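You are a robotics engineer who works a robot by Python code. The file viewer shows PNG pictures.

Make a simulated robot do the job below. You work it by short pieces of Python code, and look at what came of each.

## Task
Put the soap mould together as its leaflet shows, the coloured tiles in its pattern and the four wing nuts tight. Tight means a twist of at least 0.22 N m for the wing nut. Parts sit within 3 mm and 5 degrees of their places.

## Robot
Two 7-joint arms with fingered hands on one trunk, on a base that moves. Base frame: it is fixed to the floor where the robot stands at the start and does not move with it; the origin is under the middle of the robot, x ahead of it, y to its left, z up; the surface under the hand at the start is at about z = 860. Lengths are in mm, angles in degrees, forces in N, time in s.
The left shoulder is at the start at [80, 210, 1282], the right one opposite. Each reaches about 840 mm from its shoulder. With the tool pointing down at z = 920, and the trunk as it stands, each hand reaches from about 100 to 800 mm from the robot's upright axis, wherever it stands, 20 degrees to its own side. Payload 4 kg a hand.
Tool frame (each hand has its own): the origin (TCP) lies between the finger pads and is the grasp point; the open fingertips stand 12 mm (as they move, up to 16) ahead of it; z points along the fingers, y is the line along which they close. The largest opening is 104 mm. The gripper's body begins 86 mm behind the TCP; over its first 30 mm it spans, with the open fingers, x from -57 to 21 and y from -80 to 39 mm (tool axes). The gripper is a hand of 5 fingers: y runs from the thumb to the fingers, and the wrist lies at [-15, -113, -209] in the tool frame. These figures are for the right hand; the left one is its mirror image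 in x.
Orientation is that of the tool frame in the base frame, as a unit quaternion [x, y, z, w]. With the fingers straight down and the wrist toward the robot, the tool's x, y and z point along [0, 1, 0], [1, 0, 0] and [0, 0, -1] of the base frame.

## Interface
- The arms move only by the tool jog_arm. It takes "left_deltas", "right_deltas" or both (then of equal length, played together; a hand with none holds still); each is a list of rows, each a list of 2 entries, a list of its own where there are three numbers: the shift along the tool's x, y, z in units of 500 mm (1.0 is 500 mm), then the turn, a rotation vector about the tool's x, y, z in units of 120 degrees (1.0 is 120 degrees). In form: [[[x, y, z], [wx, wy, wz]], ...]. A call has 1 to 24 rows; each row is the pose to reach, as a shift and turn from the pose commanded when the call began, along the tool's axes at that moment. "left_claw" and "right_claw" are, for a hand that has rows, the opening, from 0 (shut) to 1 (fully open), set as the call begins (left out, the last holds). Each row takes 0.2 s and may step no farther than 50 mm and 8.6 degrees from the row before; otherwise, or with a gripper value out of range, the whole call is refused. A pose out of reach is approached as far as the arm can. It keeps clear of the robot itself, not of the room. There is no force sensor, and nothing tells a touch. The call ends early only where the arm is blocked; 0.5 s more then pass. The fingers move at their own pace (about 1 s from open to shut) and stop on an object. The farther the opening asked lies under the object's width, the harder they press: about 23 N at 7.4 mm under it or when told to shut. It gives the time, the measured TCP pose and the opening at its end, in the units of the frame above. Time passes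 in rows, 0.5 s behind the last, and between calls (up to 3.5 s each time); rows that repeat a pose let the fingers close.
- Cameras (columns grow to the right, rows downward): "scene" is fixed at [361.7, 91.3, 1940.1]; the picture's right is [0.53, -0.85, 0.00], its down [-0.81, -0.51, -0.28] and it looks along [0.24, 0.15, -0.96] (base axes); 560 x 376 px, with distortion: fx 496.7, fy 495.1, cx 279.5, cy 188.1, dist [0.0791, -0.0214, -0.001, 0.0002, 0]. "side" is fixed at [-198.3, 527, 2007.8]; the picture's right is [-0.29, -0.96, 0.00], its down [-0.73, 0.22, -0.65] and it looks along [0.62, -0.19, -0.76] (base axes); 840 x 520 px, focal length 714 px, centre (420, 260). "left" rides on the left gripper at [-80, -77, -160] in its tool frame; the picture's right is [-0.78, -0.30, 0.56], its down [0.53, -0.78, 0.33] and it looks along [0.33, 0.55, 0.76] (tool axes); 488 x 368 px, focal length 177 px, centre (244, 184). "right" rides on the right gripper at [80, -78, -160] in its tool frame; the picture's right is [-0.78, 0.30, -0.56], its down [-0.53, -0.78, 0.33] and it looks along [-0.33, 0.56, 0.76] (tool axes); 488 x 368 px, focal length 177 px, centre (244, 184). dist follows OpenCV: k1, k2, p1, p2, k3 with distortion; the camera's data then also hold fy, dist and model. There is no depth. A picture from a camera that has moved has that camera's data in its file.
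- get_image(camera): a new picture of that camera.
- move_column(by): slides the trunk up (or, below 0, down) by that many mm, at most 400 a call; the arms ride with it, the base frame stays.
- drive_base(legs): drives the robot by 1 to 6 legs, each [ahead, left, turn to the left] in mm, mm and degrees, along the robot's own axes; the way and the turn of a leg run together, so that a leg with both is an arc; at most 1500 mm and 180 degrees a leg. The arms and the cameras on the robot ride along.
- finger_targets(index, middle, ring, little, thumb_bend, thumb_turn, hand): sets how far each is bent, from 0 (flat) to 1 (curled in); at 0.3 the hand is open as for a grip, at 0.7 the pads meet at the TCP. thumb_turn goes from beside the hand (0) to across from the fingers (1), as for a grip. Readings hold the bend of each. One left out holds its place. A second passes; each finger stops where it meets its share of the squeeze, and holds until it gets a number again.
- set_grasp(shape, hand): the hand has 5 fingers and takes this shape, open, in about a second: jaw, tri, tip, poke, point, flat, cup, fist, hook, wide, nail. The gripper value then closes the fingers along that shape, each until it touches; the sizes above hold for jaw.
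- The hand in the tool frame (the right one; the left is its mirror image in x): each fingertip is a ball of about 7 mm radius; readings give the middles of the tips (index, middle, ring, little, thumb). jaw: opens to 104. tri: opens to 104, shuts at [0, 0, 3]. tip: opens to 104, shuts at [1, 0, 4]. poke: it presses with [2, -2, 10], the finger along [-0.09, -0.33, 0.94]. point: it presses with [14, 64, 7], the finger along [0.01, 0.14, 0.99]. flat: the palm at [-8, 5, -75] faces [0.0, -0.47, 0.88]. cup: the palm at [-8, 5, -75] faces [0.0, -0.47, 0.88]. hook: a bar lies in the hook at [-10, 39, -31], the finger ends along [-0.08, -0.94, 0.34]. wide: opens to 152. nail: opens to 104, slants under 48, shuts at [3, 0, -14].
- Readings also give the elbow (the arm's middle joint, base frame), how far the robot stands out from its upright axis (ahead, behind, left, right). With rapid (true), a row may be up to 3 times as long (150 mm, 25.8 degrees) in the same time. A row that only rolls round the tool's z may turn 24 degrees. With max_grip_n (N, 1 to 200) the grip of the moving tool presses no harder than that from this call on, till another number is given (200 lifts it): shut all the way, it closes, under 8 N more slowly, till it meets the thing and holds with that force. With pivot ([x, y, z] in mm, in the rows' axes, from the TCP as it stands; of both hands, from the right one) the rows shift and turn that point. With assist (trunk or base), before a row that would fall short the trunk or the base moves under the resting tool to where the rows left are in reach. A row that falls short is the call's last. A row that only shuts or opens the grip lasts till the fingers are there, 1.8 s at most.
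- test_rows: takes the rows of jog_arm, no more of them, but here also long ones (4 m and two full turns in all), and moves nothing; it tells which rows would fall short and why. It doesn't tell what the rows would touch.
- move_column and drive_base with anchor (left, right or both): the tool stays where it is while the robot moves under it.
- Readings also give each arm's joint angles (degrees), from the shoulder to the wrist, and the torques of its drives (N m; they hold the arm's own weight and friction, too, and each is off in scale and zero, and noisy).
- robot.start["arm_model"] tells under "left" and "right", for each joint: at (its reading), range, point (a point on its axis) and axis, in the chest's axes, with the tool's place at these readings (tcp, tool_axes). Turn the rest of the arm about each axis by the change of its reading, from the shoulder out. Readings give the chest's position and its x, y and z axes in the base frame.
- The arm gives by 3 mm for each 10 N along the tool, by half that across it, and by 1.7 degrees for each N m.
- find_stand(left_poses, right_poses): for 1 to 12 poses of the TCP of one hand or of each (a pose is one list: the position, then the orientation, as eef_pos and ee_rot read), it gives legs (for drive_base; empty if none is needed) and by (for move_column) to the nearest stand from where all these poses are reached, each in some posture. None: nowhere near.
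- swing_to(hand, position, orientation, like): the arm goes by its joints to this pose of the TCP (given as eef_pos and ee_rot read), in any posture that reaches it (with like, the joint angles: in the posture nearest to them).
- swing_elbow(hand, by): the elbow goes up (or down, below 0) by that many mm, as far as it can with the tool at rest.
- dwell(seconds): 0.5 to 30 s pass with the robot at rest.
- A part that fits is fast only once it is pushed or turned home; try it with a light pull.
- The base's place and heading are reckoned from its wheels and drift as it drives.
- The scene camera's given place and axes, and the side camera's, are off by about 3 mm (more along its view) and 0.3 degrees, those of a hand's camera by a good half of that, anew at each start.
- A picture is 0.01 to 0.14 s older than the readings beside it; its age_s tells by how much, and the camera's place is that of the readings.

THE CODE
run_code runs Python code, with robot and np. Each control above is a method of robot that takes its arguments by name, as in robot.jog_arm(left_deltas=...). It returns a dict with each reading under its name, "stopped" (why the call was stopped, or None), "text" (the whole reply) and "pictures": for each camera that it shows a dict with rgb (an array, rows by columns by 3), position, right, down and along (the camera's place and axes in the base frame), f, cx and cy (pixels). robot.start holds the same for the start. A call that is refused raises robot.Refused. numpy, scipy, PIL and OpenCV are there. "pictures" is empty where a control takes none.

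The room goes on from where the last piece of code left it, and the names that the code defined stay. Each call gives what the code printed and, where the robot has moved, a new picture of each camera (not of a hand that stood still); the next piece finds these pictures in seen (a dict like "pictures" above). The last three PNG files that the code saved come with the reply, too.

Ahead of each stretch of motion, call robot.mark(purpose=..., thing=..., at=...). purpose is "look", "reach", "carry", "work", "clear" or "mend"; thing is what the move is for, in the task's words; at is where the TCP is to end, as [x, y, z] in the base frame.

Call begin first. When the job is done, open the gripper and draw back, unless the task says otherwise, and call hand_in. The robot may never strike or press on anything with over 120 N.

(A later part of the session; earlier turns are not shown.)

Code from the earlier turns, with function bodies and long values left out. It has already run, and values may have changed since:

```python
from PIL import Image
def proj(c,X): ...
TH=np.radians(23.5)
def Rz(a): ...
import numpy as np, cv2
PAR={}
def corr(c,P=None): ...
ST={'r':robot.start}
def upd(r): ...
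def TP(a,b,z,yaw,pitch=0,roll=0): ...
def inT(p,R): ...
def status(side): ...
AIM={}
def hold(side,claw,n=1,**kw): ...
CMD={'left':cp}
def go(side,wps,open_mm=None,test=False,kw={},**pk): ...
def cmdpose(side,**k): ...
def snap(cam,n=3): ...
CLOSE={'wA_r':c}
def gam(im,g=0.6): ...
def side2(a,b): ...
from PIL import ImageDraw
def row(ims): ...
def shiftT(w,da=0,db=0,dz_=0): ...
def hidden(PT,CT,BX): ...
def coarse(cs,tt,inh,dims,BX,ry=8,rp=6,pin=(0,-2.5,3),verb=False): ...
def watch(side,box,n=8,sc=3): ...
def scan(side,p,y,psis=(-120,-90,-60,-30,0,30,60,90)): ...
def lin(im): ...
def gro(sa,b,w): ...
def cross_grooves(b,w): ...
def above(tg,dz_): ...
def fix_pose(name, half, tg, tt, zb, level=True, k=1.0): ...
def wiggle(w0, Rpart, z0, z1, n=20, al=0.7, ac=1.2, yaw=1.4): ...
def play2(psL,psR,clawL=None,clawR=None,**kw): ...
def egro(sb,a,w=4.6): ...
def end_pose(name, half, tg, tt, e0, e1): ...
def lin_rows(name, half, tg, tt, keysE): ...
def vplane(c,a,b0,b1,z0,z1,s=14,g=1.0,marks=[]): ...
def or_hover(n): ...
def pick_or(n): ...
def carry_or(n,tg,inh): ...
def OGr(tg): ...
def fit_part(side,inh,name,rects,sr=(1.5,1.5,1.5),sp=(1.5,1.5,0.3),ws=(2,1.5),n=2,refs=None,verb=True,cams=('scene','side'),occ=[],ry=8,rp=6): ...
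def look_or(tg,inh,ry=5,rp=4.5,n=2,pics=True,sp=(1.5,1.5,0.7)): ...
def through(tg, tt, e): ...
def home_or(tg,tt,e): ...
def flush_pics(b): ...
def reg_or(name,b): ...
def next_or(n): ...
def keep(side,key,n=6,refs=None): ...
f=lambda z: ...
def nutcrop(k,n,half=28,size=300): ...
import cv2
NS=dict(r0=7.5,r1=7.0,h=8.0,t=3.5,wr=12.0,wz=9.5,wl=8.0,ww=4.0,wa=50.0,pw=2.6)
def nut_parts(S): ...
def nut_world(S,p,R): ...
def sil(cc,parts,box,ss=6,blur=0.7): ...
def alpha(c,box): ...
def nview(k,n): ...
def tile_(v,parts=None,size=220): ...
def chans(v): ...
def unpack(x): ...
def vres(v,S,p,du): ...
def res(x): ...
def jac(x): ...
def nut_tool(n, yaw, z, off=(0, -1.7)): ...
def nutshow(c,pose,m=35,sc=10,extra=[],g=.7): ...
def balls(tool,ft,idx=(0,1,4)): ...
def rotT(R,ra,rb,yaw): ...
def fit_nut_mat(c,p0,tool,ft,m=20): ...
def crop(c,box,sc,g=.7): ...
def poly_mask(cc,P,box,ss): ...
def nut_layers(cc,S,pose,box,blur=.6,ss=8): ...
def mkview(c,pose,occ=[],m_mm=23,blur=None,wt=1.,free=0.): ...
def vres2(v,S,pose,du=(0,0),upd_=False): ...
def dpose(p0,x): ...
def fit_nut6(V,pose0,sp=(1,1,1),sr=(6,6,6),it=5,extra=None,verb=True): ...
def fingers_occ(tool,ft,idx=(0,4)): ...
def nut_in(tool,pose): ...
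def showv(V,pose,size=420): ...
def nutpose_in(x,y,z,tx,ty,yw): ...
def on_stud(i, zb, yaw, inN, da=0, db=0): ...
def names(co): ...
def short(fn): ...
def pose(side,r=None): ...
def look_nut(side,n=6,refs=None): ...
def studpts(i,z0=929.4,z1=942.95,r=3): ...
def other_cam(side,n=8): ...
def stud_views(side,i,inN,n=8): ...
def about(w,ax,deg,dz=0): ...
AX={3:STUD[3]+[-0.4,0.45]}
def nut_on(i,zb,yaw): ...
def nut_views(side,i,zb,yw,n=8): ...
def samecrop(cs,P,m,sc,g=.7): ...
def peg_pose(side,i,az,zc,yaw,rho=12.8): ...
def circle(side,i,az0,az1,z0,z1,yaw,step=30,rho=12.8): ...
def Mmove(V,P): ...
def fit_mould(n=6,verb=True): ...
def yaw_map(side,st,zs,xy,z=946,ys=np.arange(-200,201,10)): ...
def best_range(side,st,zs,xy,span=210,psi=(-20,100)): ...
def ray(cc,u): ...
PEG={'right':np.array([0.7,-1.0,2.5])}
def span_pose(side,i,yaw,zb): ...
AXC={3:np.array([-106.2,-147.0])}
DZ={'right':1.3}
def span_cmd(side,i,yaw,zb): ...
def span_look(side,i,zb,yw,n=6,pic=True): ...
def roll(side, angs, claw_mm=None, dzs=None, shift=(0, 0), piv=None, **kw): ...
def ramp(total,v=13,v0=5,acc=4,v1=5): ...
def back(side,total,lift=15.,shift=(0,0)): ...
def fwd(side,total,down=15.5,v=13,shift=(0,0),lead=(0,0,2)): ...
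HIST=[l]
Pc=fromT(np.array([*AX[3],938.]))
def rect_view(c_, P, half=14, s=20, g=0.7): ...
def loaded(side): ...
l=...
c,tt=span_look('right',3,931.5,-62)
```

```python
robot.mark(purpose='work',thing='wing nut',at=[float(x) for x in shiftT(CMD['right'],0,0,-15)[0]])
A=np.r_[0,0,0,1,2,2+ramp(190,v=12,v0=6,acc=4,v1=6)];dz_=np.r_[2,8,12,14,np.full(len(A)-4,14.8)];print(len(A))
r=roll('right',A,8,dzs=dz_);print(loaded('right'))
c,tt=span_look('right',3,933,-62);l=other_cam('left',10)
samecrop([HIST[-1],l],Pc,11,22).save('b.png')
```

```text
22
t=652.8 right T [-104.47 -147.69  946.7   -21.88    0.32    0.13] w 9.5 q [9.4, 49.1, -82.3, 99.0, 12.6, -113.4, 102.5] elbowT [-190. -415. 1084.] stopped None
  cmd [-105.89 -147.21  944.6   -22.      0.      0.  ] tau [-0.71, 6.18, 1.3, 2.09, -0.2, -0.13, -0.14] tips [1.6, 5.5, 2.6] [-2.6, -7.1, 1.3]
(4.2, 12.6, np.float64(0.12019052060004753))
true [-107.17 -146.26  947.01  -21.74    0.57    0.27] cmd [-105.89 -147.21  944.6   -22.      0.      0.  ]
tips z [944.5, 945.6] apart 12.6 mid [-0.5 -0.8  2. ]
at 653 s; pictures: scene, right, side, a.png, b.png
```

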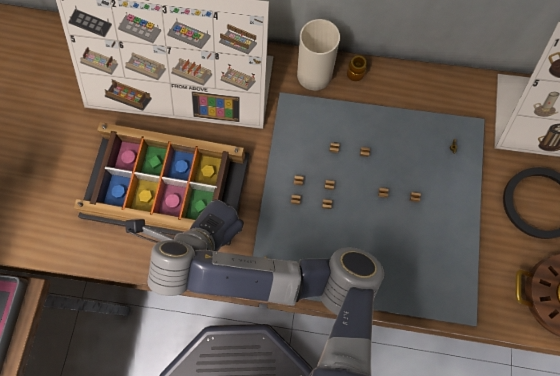

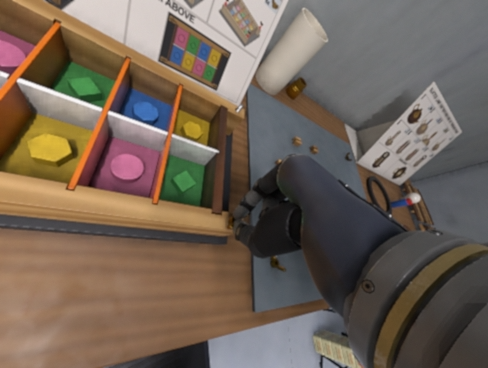

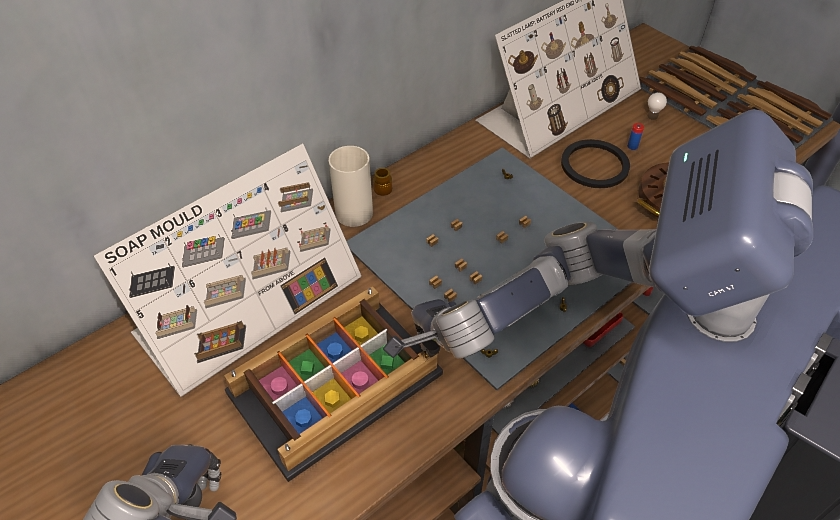

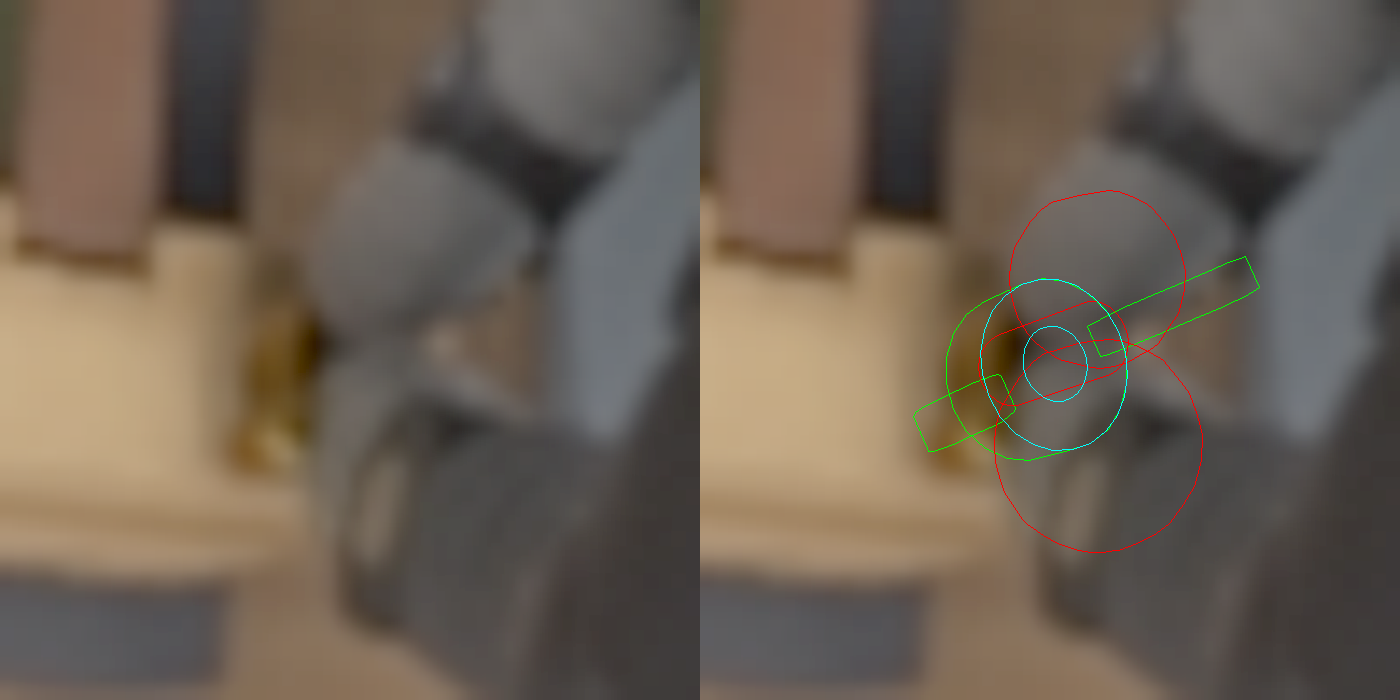

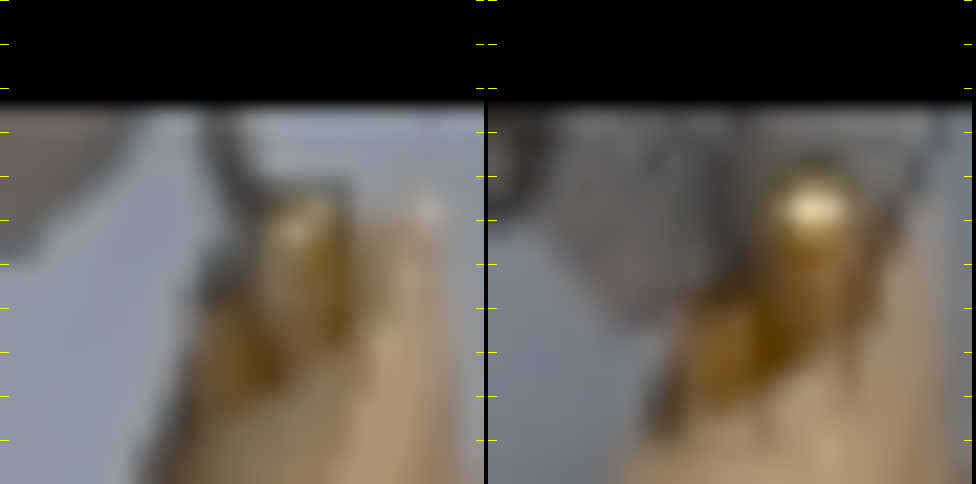

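```python
s,d=fit_mould(12)
side2(crop(CLOSE['sc_n3l'],(205,50,270,100),12,1.),crop(d,(280,205,345,265),12,1.)).save('a.png')
# leaflet plane from hand-camera pictures
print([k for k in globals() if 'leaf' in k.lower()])
crop(CLOSE['n3d'],(320,0,488,120),8,1.).save('b.png');crop(CLOSE['o3home'],(330,130,488,280),8,1.).save('c.png')
```

```text
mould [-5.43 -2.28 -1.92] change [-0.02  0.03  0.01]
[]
at 653 s; pictures: a.png, b.png, c.png
```

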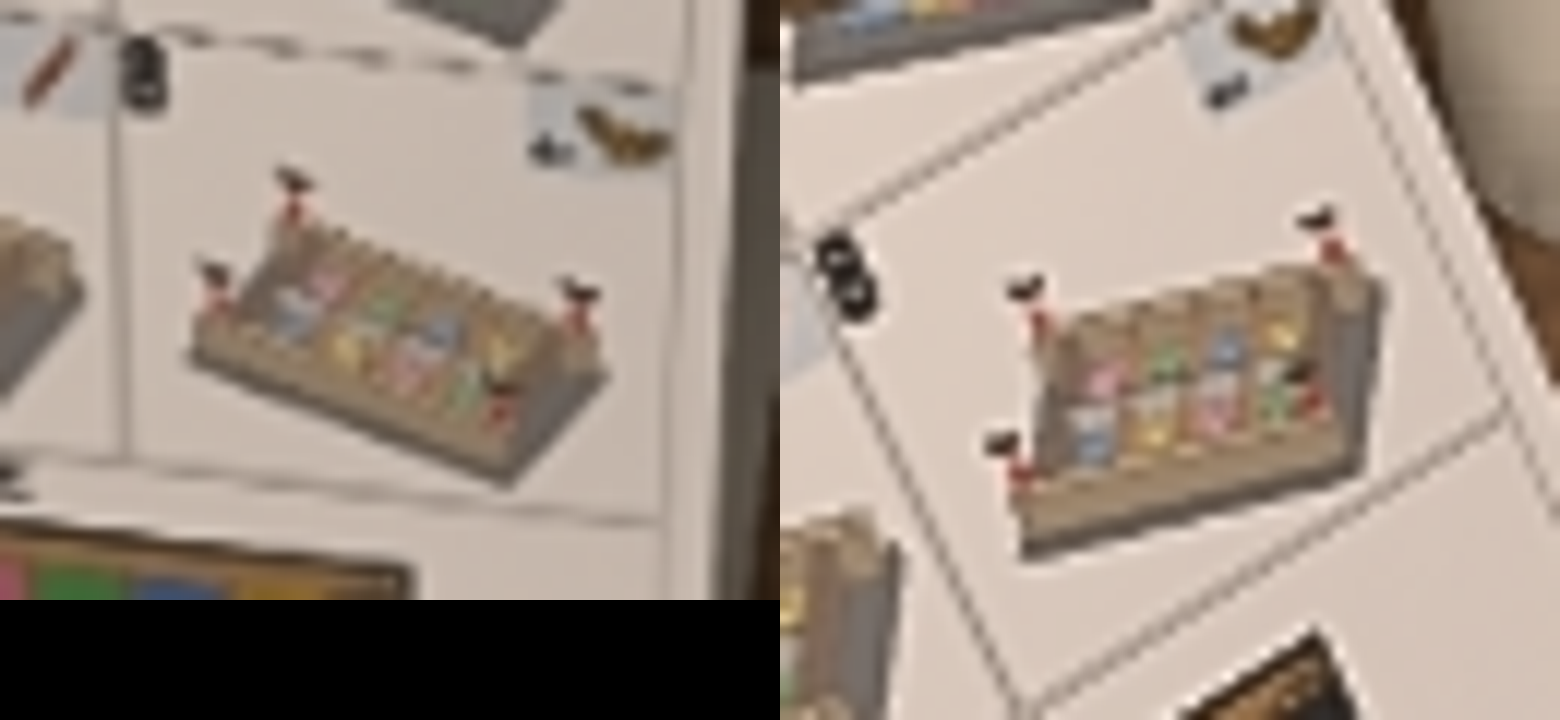

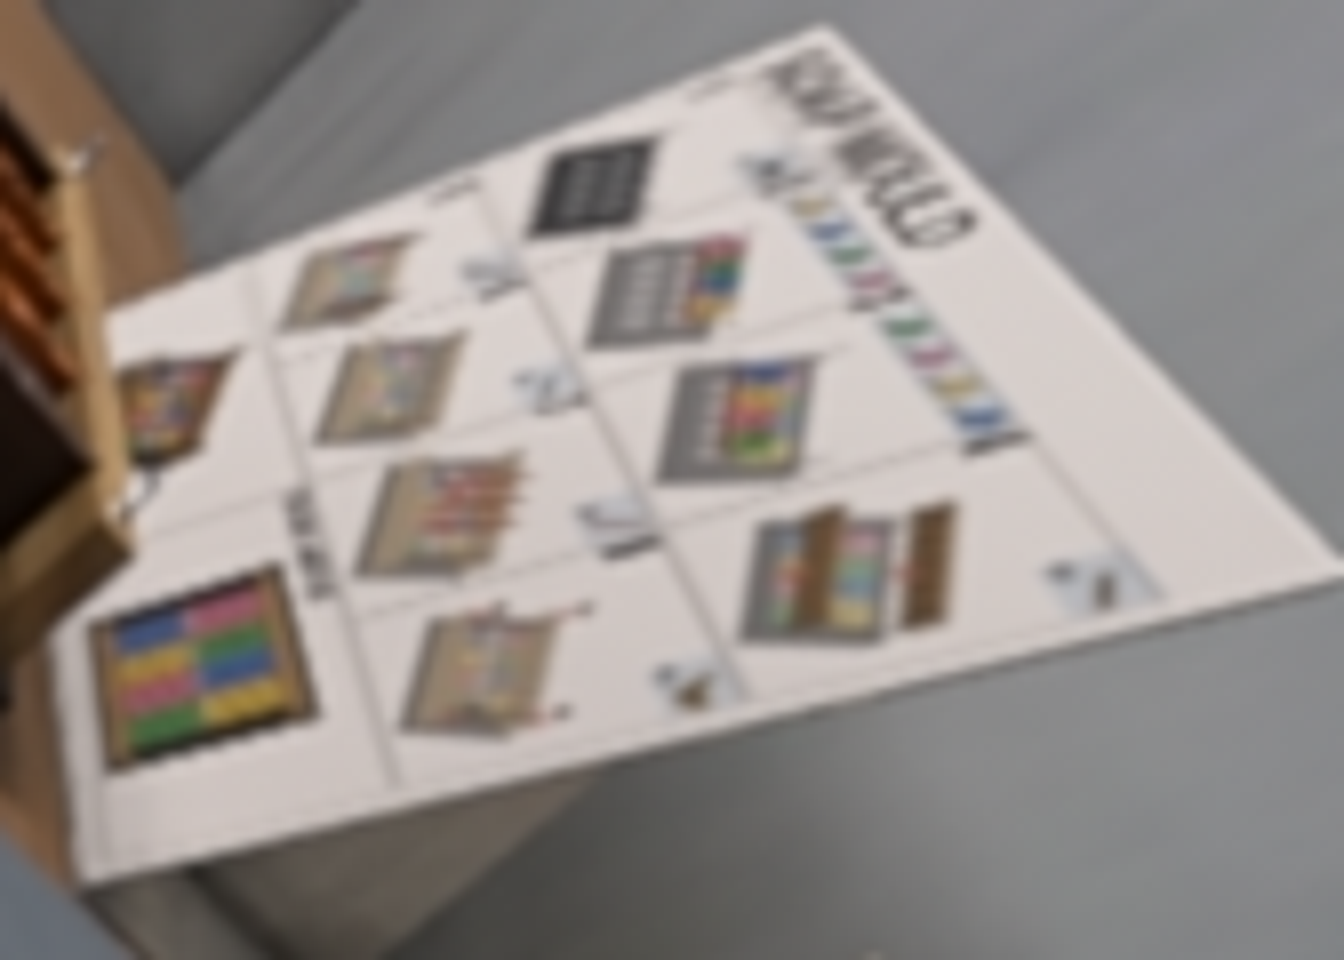

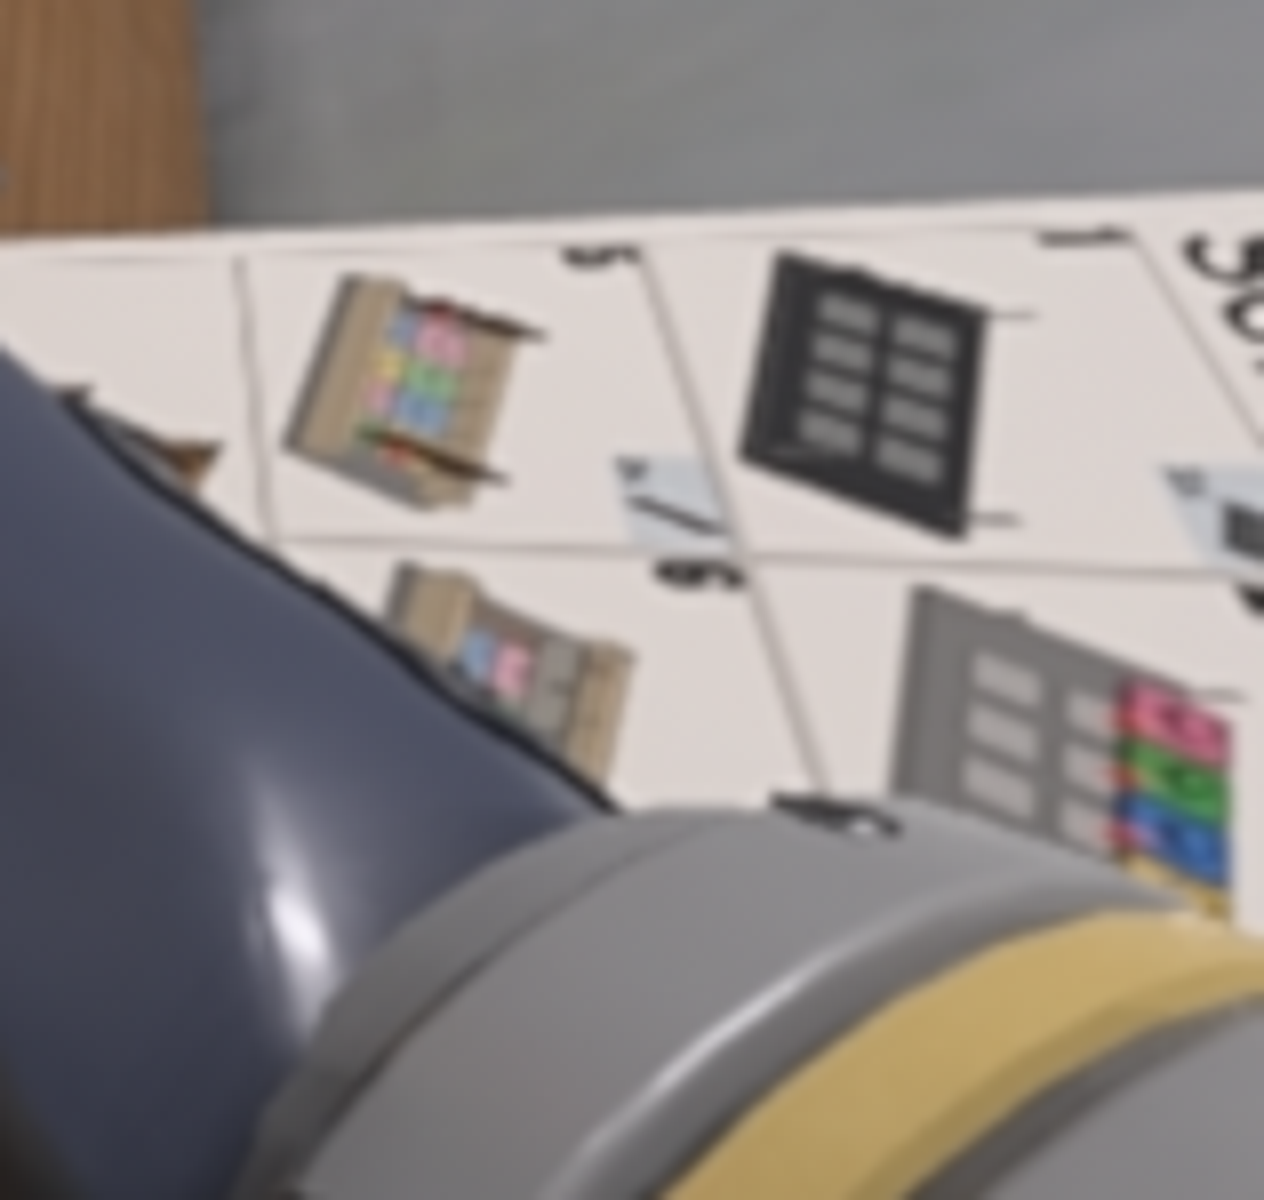

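```python
import inspect
cs={k:snap(k,4) for k in ['scene','side','right','left']}
def I(c,sc=2,g=.8): 
    im=Image.fromarray(np.clip(np.asarray(c['rgb']),0,255).astype(np.uint8));return gam(im.resize((int(im.width*sc),int(im.height*sc)),Image.BICUBIC),g)
row([I(cs['right'],2),I(cs['left'],2)]).save('a.png')
I(cs['scene'],3).save('b.png')
I(cs['side'],2).save('c.png')
status('right');print(ST['r'].keys());print(ST['r']['text'])
```

```text
t=652.8 right T [-104.47 -147.69  946.7   -21.88    0.32    0.13] w 9.5 q [9.4, 49.1, -82.3, 99.0, 12.6, -113.4, 102.5] elbowT [-190. -415. 1084.] stopped None
dict_keys(['stopped', 'text', 'time', 'left_eef_pos', 'left_ee_rot', 'left_grip_width', 'left_shape', 'left_bend', 'left_fingertips', 'left_joint angles', 'left_joint torques', 'left_elbow', 'right_eef_pos', 'right_ee_rot', 'right_grip_width', 'right_shape', 'right_bend', 'right_fingertips', 'right_joint angles', 'right_joint torques', 'right_elbow', "right joints allow a turn about the tool's z of", 'trunk travel left (down, up)', 'robot x, y, heading', 'stands out', 'chest position', 'chest axes', 'pictures'])
time: 652.8
left_eef_pos: [275.6, 697.5, 1029.3]
left_ee_rot: [0.827, 0.563, 0.0, 0.0]
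left_grip_width: 27.2
left_shape: tri
left_bend: [0.61, 0.6, 0.95, 0.96, 0.6, 1.0]
left_fingertips: [[-8.3, 18.6, 3.6], [9.2, 20.0, 3.0], [24.9, -6.1, -55.3], [36.0, -8.3, -61.0], [0.2, -20.8, 3.3]]
left_joint angles: [75.4, 70.6, -70.9, 72.0, 98.1, -83.7, -62.6]
left_joint torques: [0.05, 12.24, 4.79, 2.25, 0.72, 0.35, 0.0]
left_elbow: [-57.9, 564.9, 1174.0]
right_eef_pos: [473.0, 305.9, 946.7]
right_ee_rot: [0.697, 0.717, 0.003, 0.0]
right_grip_width: 9.5
right_shape: tip
right_bend: [0.71, 0.98, 0.99, 1.0, 0.67, 1.0]
right_fingertips: [[1.6, 5.5, 2.6], [-8.3, -3.6, -55.1], [-25.1, -5.7, -61.2], [-35.7, -6.5, -67.7], [-2.6, -7.1, 1.3]]
right_joint angles: [9.4, 49.1, -82.3, 99.0, 12.6, -113.4, 102.5]
right_joint torques: [-0.71, 6.18, 1.3, 2.09, -0.2, -0.13, -0.14]
right_elbow: [497.1, 27.5, 1083.9]
right joints allow a turn about the tool's z of: [60.0, -270.0]
trunk travel left (down, up): [-656.0, 184.0]
robot x, y, heading: [99.8, 85.0, 33.3]
stands out: [545.0, 270.0, 571.0, 324.0]
chest position: [102.8, 89.3, 1281.6]
chest axes: [[0.8357, 0.5492, -0.0023], [-0.5492, 0.8357, -0.0015], [0.0011, 0.0025, 1.0]]
at 653 s; pictures: a.png, b.png, c.png
```

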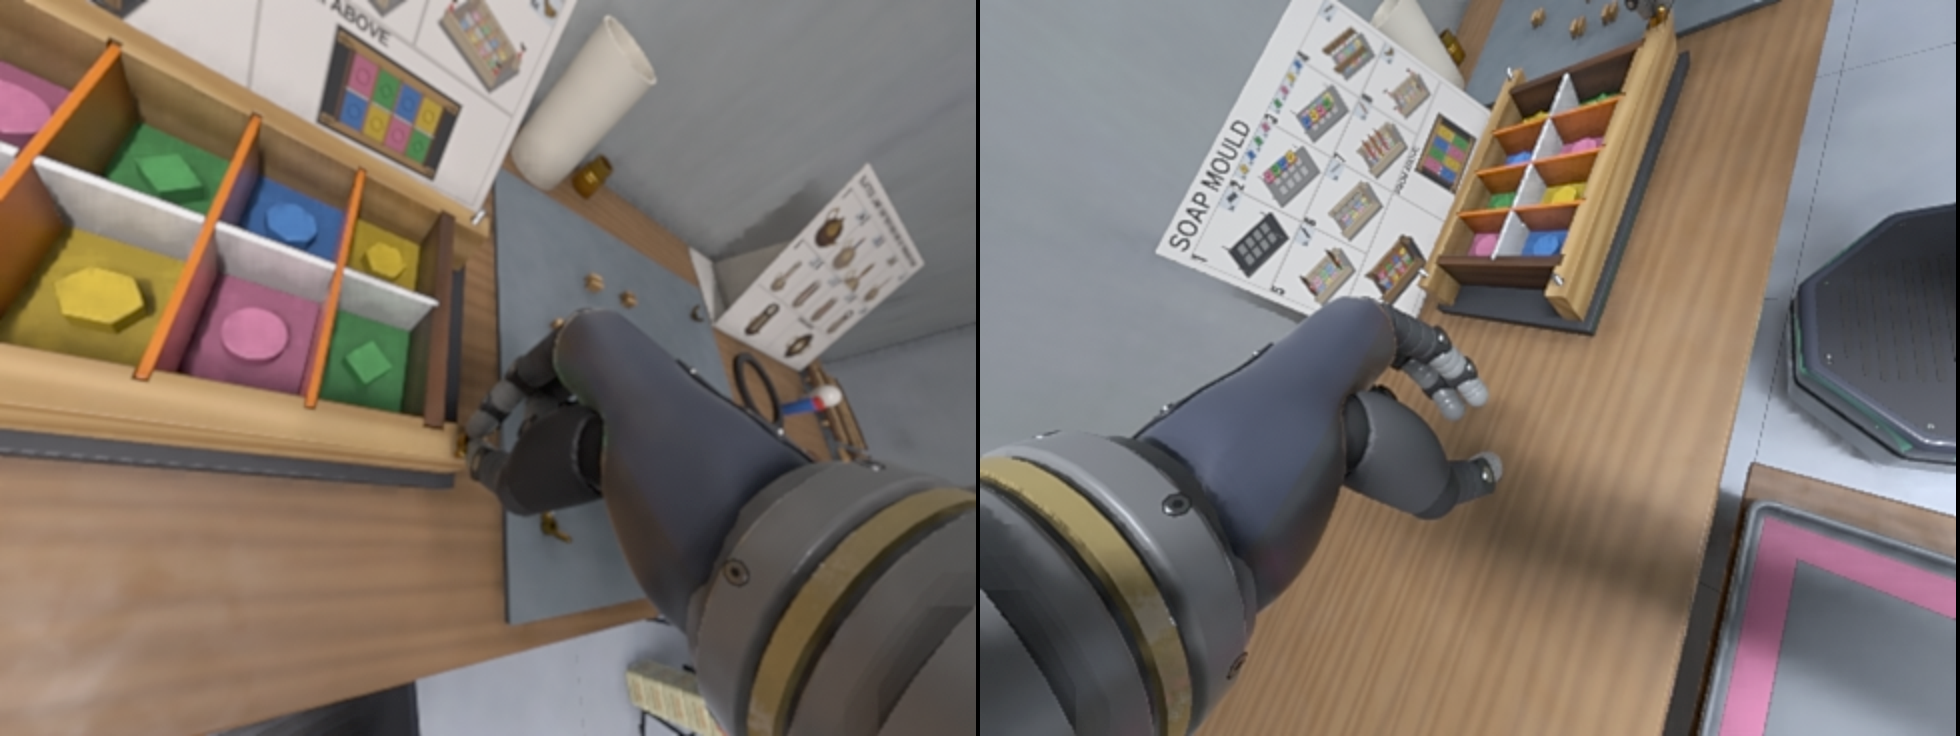

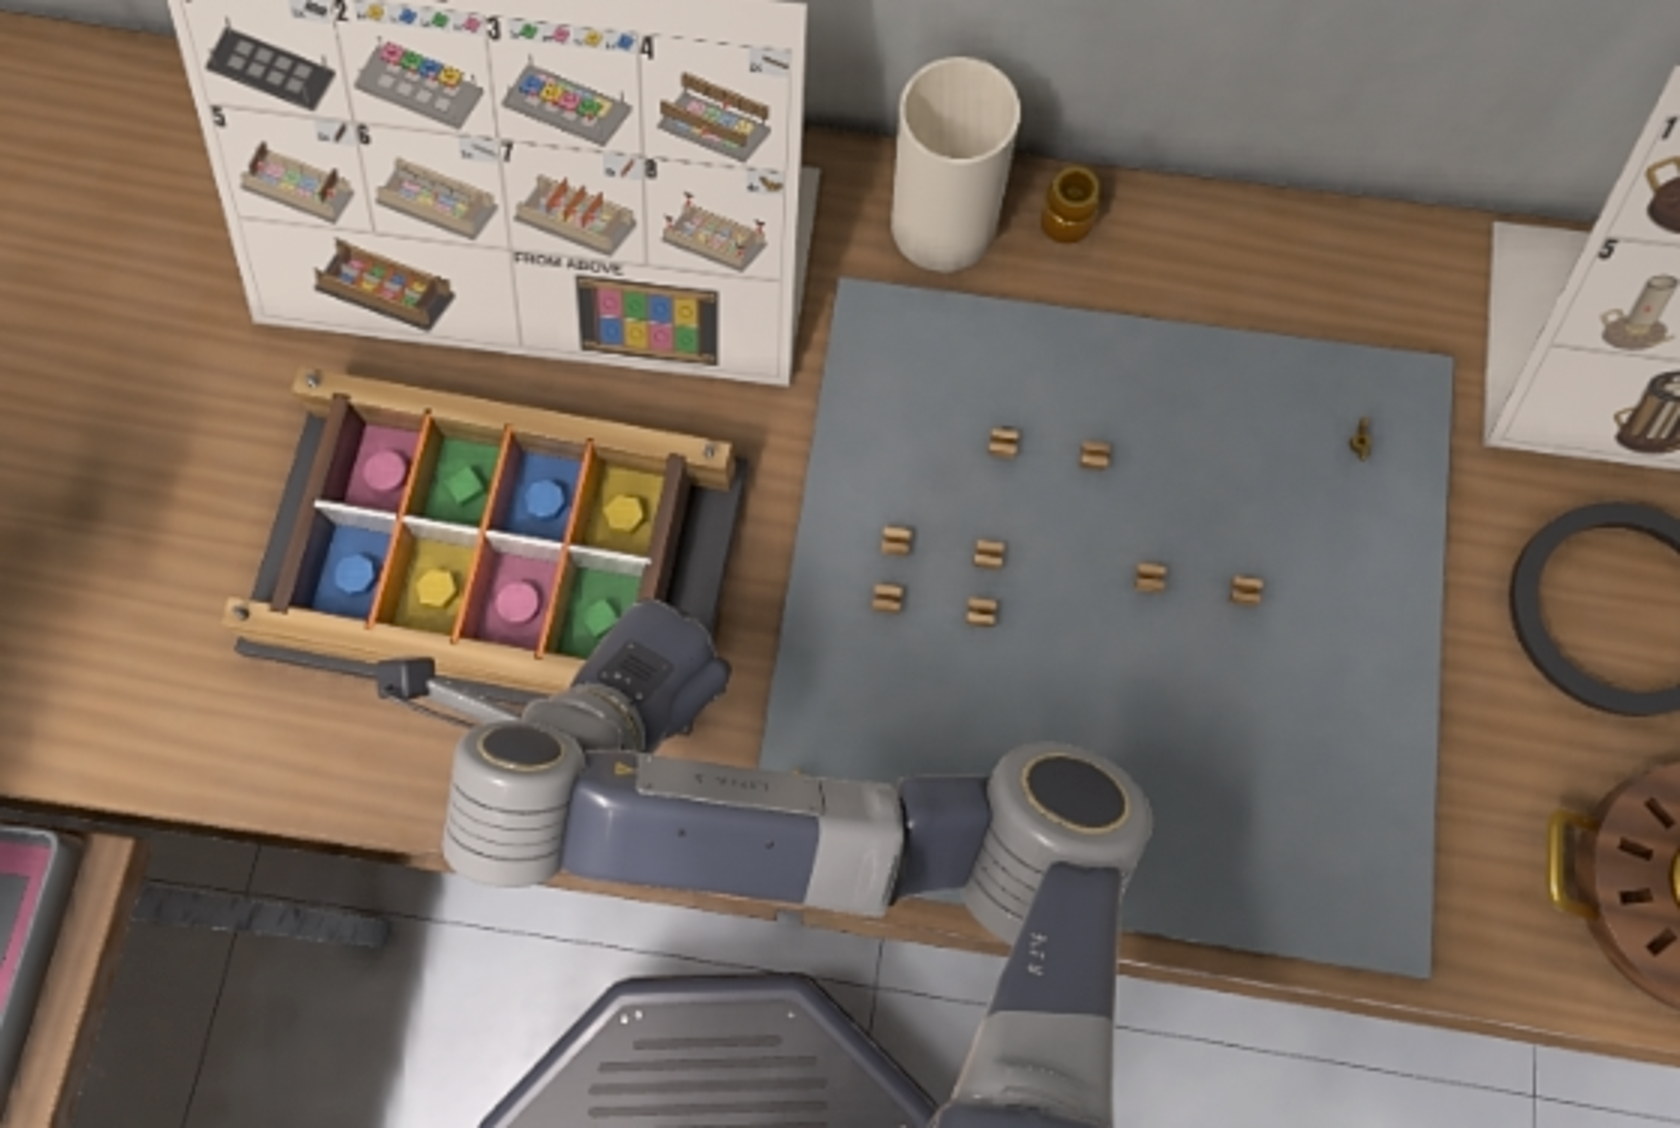

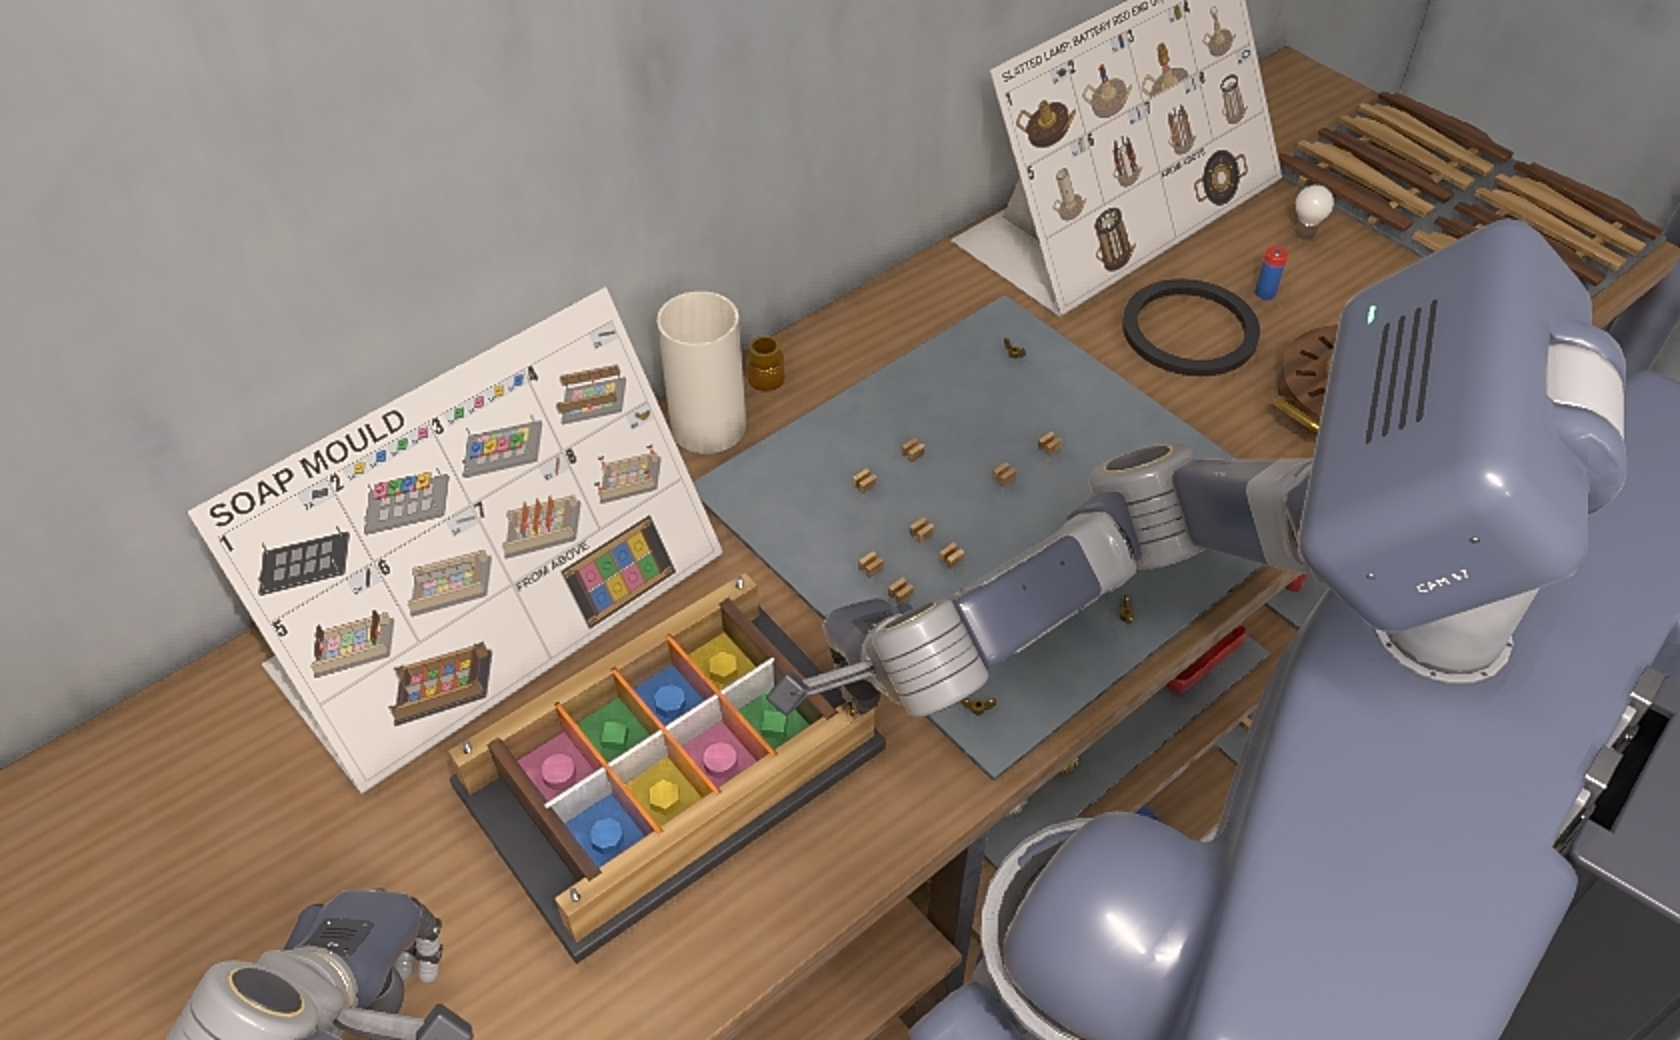

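```python
print(NS,PEG,DZ,AXC,AX,inT(*CMD['right']))
robot.mark(purpose="reach",thing="wing nut on the near right stud",at=[float(x) for x in span_cmd('right',3,170,931)[0]])
A=-np.r_[7,7+ramp(192-7,v=23.5,v0=12,acc=8,v1=8)]
r=roll('right',A,claw_mm=18,dzs=np.full(len(A),-16.))
c,tt=span_look('right',3,934,-52)
```

```text
{'r0': 6.7130695973328445, 'r1': 6.848196761604367, 'h': 5.999950397890973, 't': 2.6850723961106615, 'wr': 10.97265776548366, 'wz': 8.601650920061209, 'wl': 7.333925294858585, 'ww': 3.625585154181473, 'wa': 58.19183078276839, 'pw': 2.6, 'rb': 2.9} {'right': array([ 0.8, -1.2,  3.6])} {'right': 1.3} {3: array([-106.2, -147. ])} {3: array([-106.2 , -147.37]), 0: array([ 79.99, 138.36]), 1: array([  69.63, -153.8 ]), 2: array([-95.54, 144.59])} [-105.89 -147.21  944.6   -22.      0.      0.  ]
t=655.6 right T [-107.   -144.73  960.8   169.83   -0.21    0.15] w 17.3 q [10.9, 75.5, -90.3, 60.1, 112.3, -95.7, -110.6] elbowT [-124. -424. 1210.] stopped None
  cmd [-107.75 -145.02  960.6   170.      0.      0.  ] tau [-0.43, 11.22, 2.91, 1.17, 0.79, -0.25, -0.03] tips [0.9, 16.1, 4.9] [-0.4, -16.4, 3.1]
true [-107.83 -143.39  962.11  169.51   -0.29    0.42] cmd [-107.75 -145.02  960.6   170.      0.      0.  ]
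tips z [957.3, 958.9] apart 32.5 mid [ 0.2 -0.1  4. ]
at 656 s; pictures: scene, right, side, a.png
```

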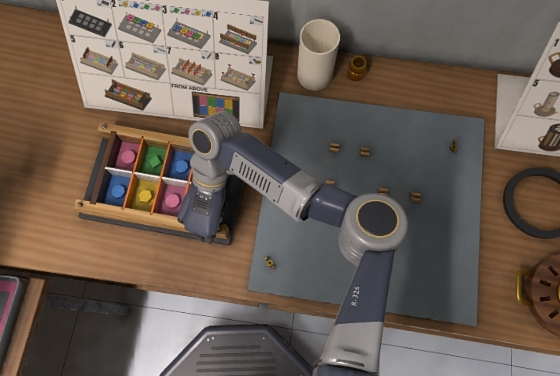

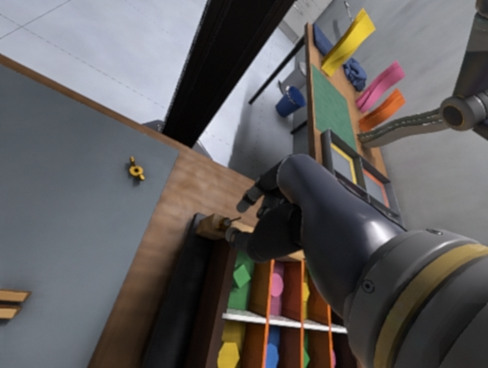

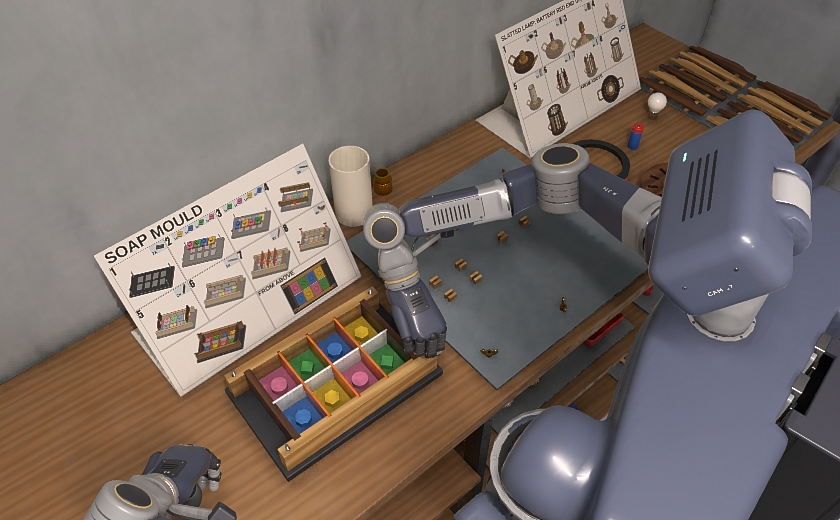

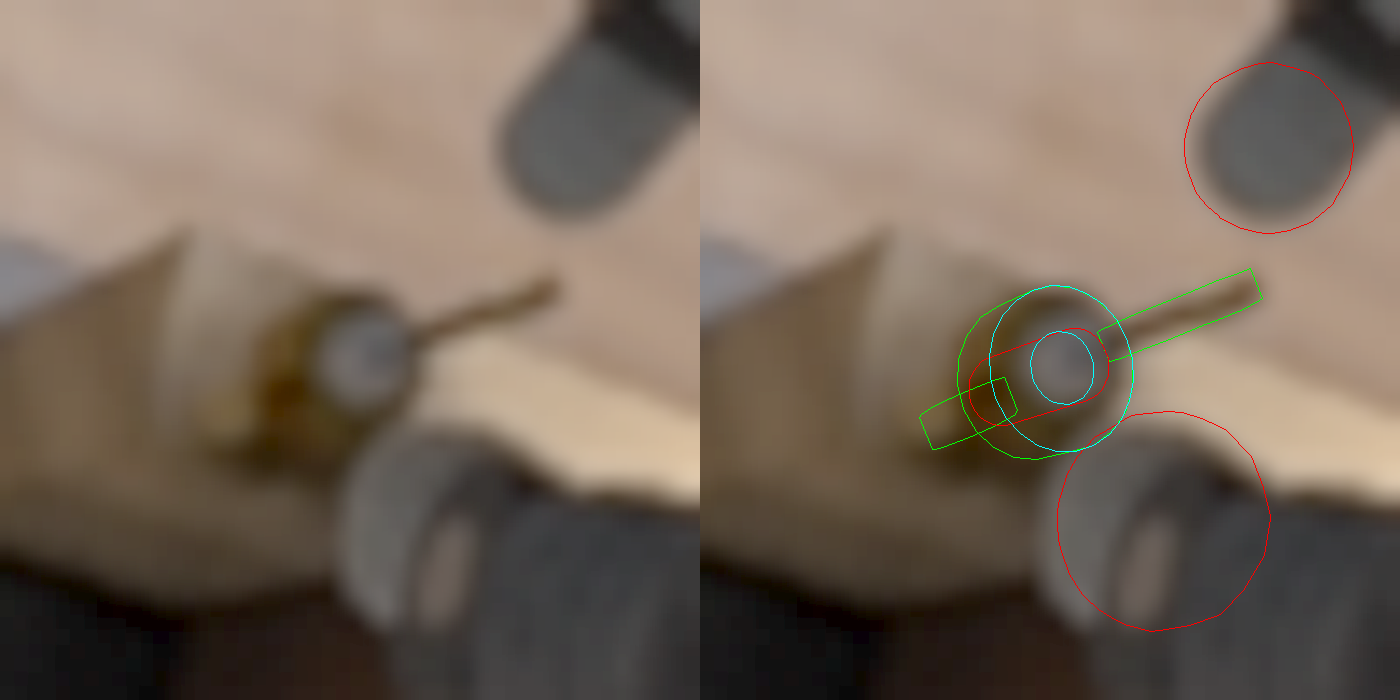

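```python
HIST_R=[c]
l0=snap('left',8)
w1=TP(-106.2,-148.7,954,171.5);w2=TP(-106.2,-148.7,941.2,171.5)
robot.mark(purpose="reach",thing="wing nut on the near right stud",at=[float(x) for x in w2[0]])
go('right',[w1,w2],v=6,v0=4,v1=3,rad=3)
print(ST['r']['right_fingertips'],ST['r']['right_joint torques'])
r=hold('right',0,2,max_grip_n=10);status('right');print(r['right_fingertips'],r['right_joint torques'])
c,tt=span_look('right',3,934,-52)
```

```text
t=656.8 right T [-105.93 -148.04  941.5   171.45    0.      0.  ] w 17.3 q [10.2, 73.6, -91.1, 58.2, 110.3, -95.4, -113.8] elbowT [-125. -416. 1194.] stopped None
[[0.9, 16.1, 4.9], [-9.1, -3.8, -47.6], [-24.9, -6.4, -55.3], [-35.4, -7.8, -62.3], [-0.4, -16.4, 3.1]] [-0.14, 10.88, 2.62, 1.23, 0.82, -0.34, -0.05]
t=658.3 right T [-105.64 -148.38  941.8   171.45    0.      0.  ] w 7.6 q [10.2, 73.6, -91.1, 58.1, 110.4, -95.4, -113.8] elbowT [-132. -422. 1194.] stopped None
[[0.3, 11.1, 4.3], [-7.9, -4.2, -55.2], [-24.3, -6.5, -62.1], [-36.5, -7.0, -67.1], [-0.1, -12.5, 3.7]] [-0.57, 11.2, 2.97, 1.05, 0.98, -0.25, -0.1]
true [-106.43 -147.31  942.4   171.29   -0.2     0.22] cmd [-106.2 -148.7  941.2  171.5    0.     0. ]
tips z [938.1, 938.6] apart 23.6 mid [ 0.1 -0.7  4. ]
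at 658 s; pictures: scene, right, side, a.png
```

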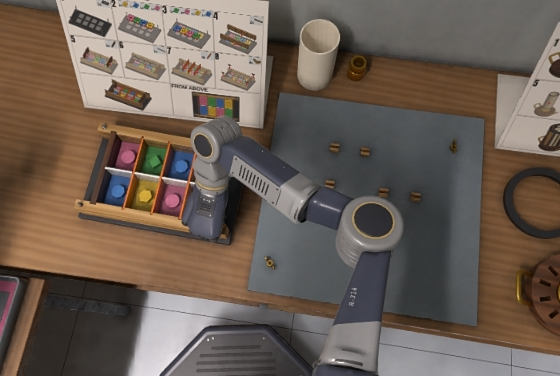

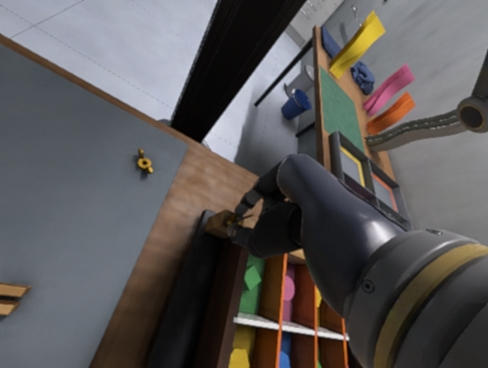

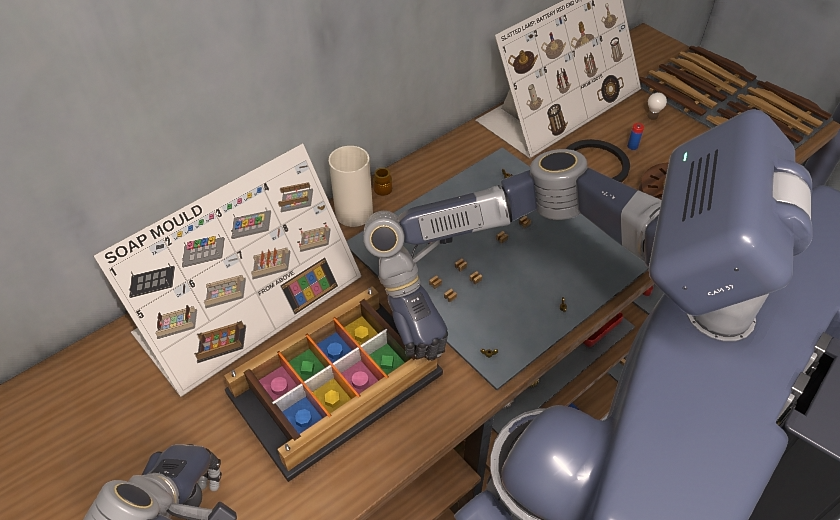

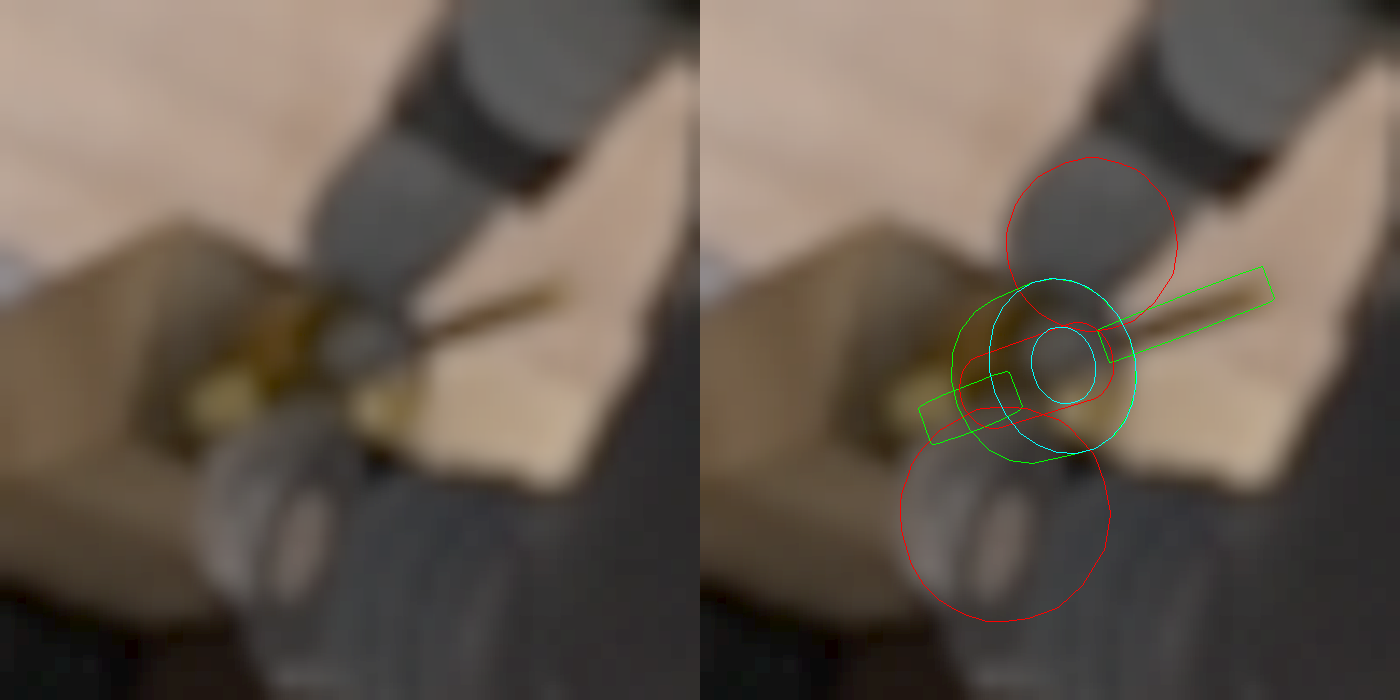

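```python
def roll2(side,angs,dzs,shifts,piv,claw_mm=None,**kw):
    piv=np.array([piv[0],piv[1],0.]);p,R=CMD[side];rows_=[]
    for a,d,s in zip(angs,dzs,shifts):
        sh=R.T@(Rz(TH)@np.array([s[0],s[1],0.]));rows_.append([[float(sh[0]/500),float(sh[1]/500),float((sh[2]+d)/500)],[0.,0.,float(a/120)]])
    a={side+'_deltas':rows_}
    if claw_mm is not None: a[side+'_claw']=claw_mm/104
    r=upd(robot.jog_arm(**a,pivot=[float(x) for x in piv],**kw));R2=R@Rz(np.radians(angs[-1]));CMD[side]=(p+R@(piv+sh+[0,0,dzs[-1]])-R2@piv,R2)
    if r['stopped']: print('STOPPED',r['stopped']);CMD[side]=cmdpose(side)[0]
    AIM[side]=CMD[side];status(side);print('  cmd',inT(*CMD[side]).round(2),'tau',r[side+'_joint torques'],'tips',r[side+'_fingertips'][0],r[side+'_fingertips'][4]);return r
HIST_R.append(c)
robot.mark(purpose="work",thing="wing nut on the near right stud",at=[float(x) for x in TP(-105.2,-148.7,939,-20)[0]])
A=np.r_[0,0,ramp(95,v=10,v0=4,acc=3,v1=6)]
dz=np.r_[1.0,np.full(len(A)-1,2.0)]
r=roll2('right',A,dz,np.c_[A/95*0.5,0*A],(0.1,-0.7))
c,tt=span_look('right',3,934,-52-95);HIST_R.append(c)
l1=snap('left',8)
```

```text
t=661.4 right T [-107.6  -146.11  941.6    76.48   -0.29    0.58] w 7.2 q [40.4, 70.0, -102.3, 100.8, 70.4, -44.8, -3.6] elbowT [-181. -556. 1182.] stopped None
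  cmd [-104.76 -148.25  939.2    76.5     0.      0.  ] tau [0.73, 7.55, 2.84, -0.29, -1.04, 0.69, -0.21] tips [1.8, 4.9, 2.2] [-8.1, -11.8, 2.4]
true [-111.81 -143.85  943.88   76.1    -0.05    0.49] cmd [-104.76 -148.25  939.2    76.5     0.      0.  ]
tips z [941.7, 941.4] apart 16.7 mid [-3.2 -3.4  2.3]
at 661 s; pictures: scene, right, side, a.png
```

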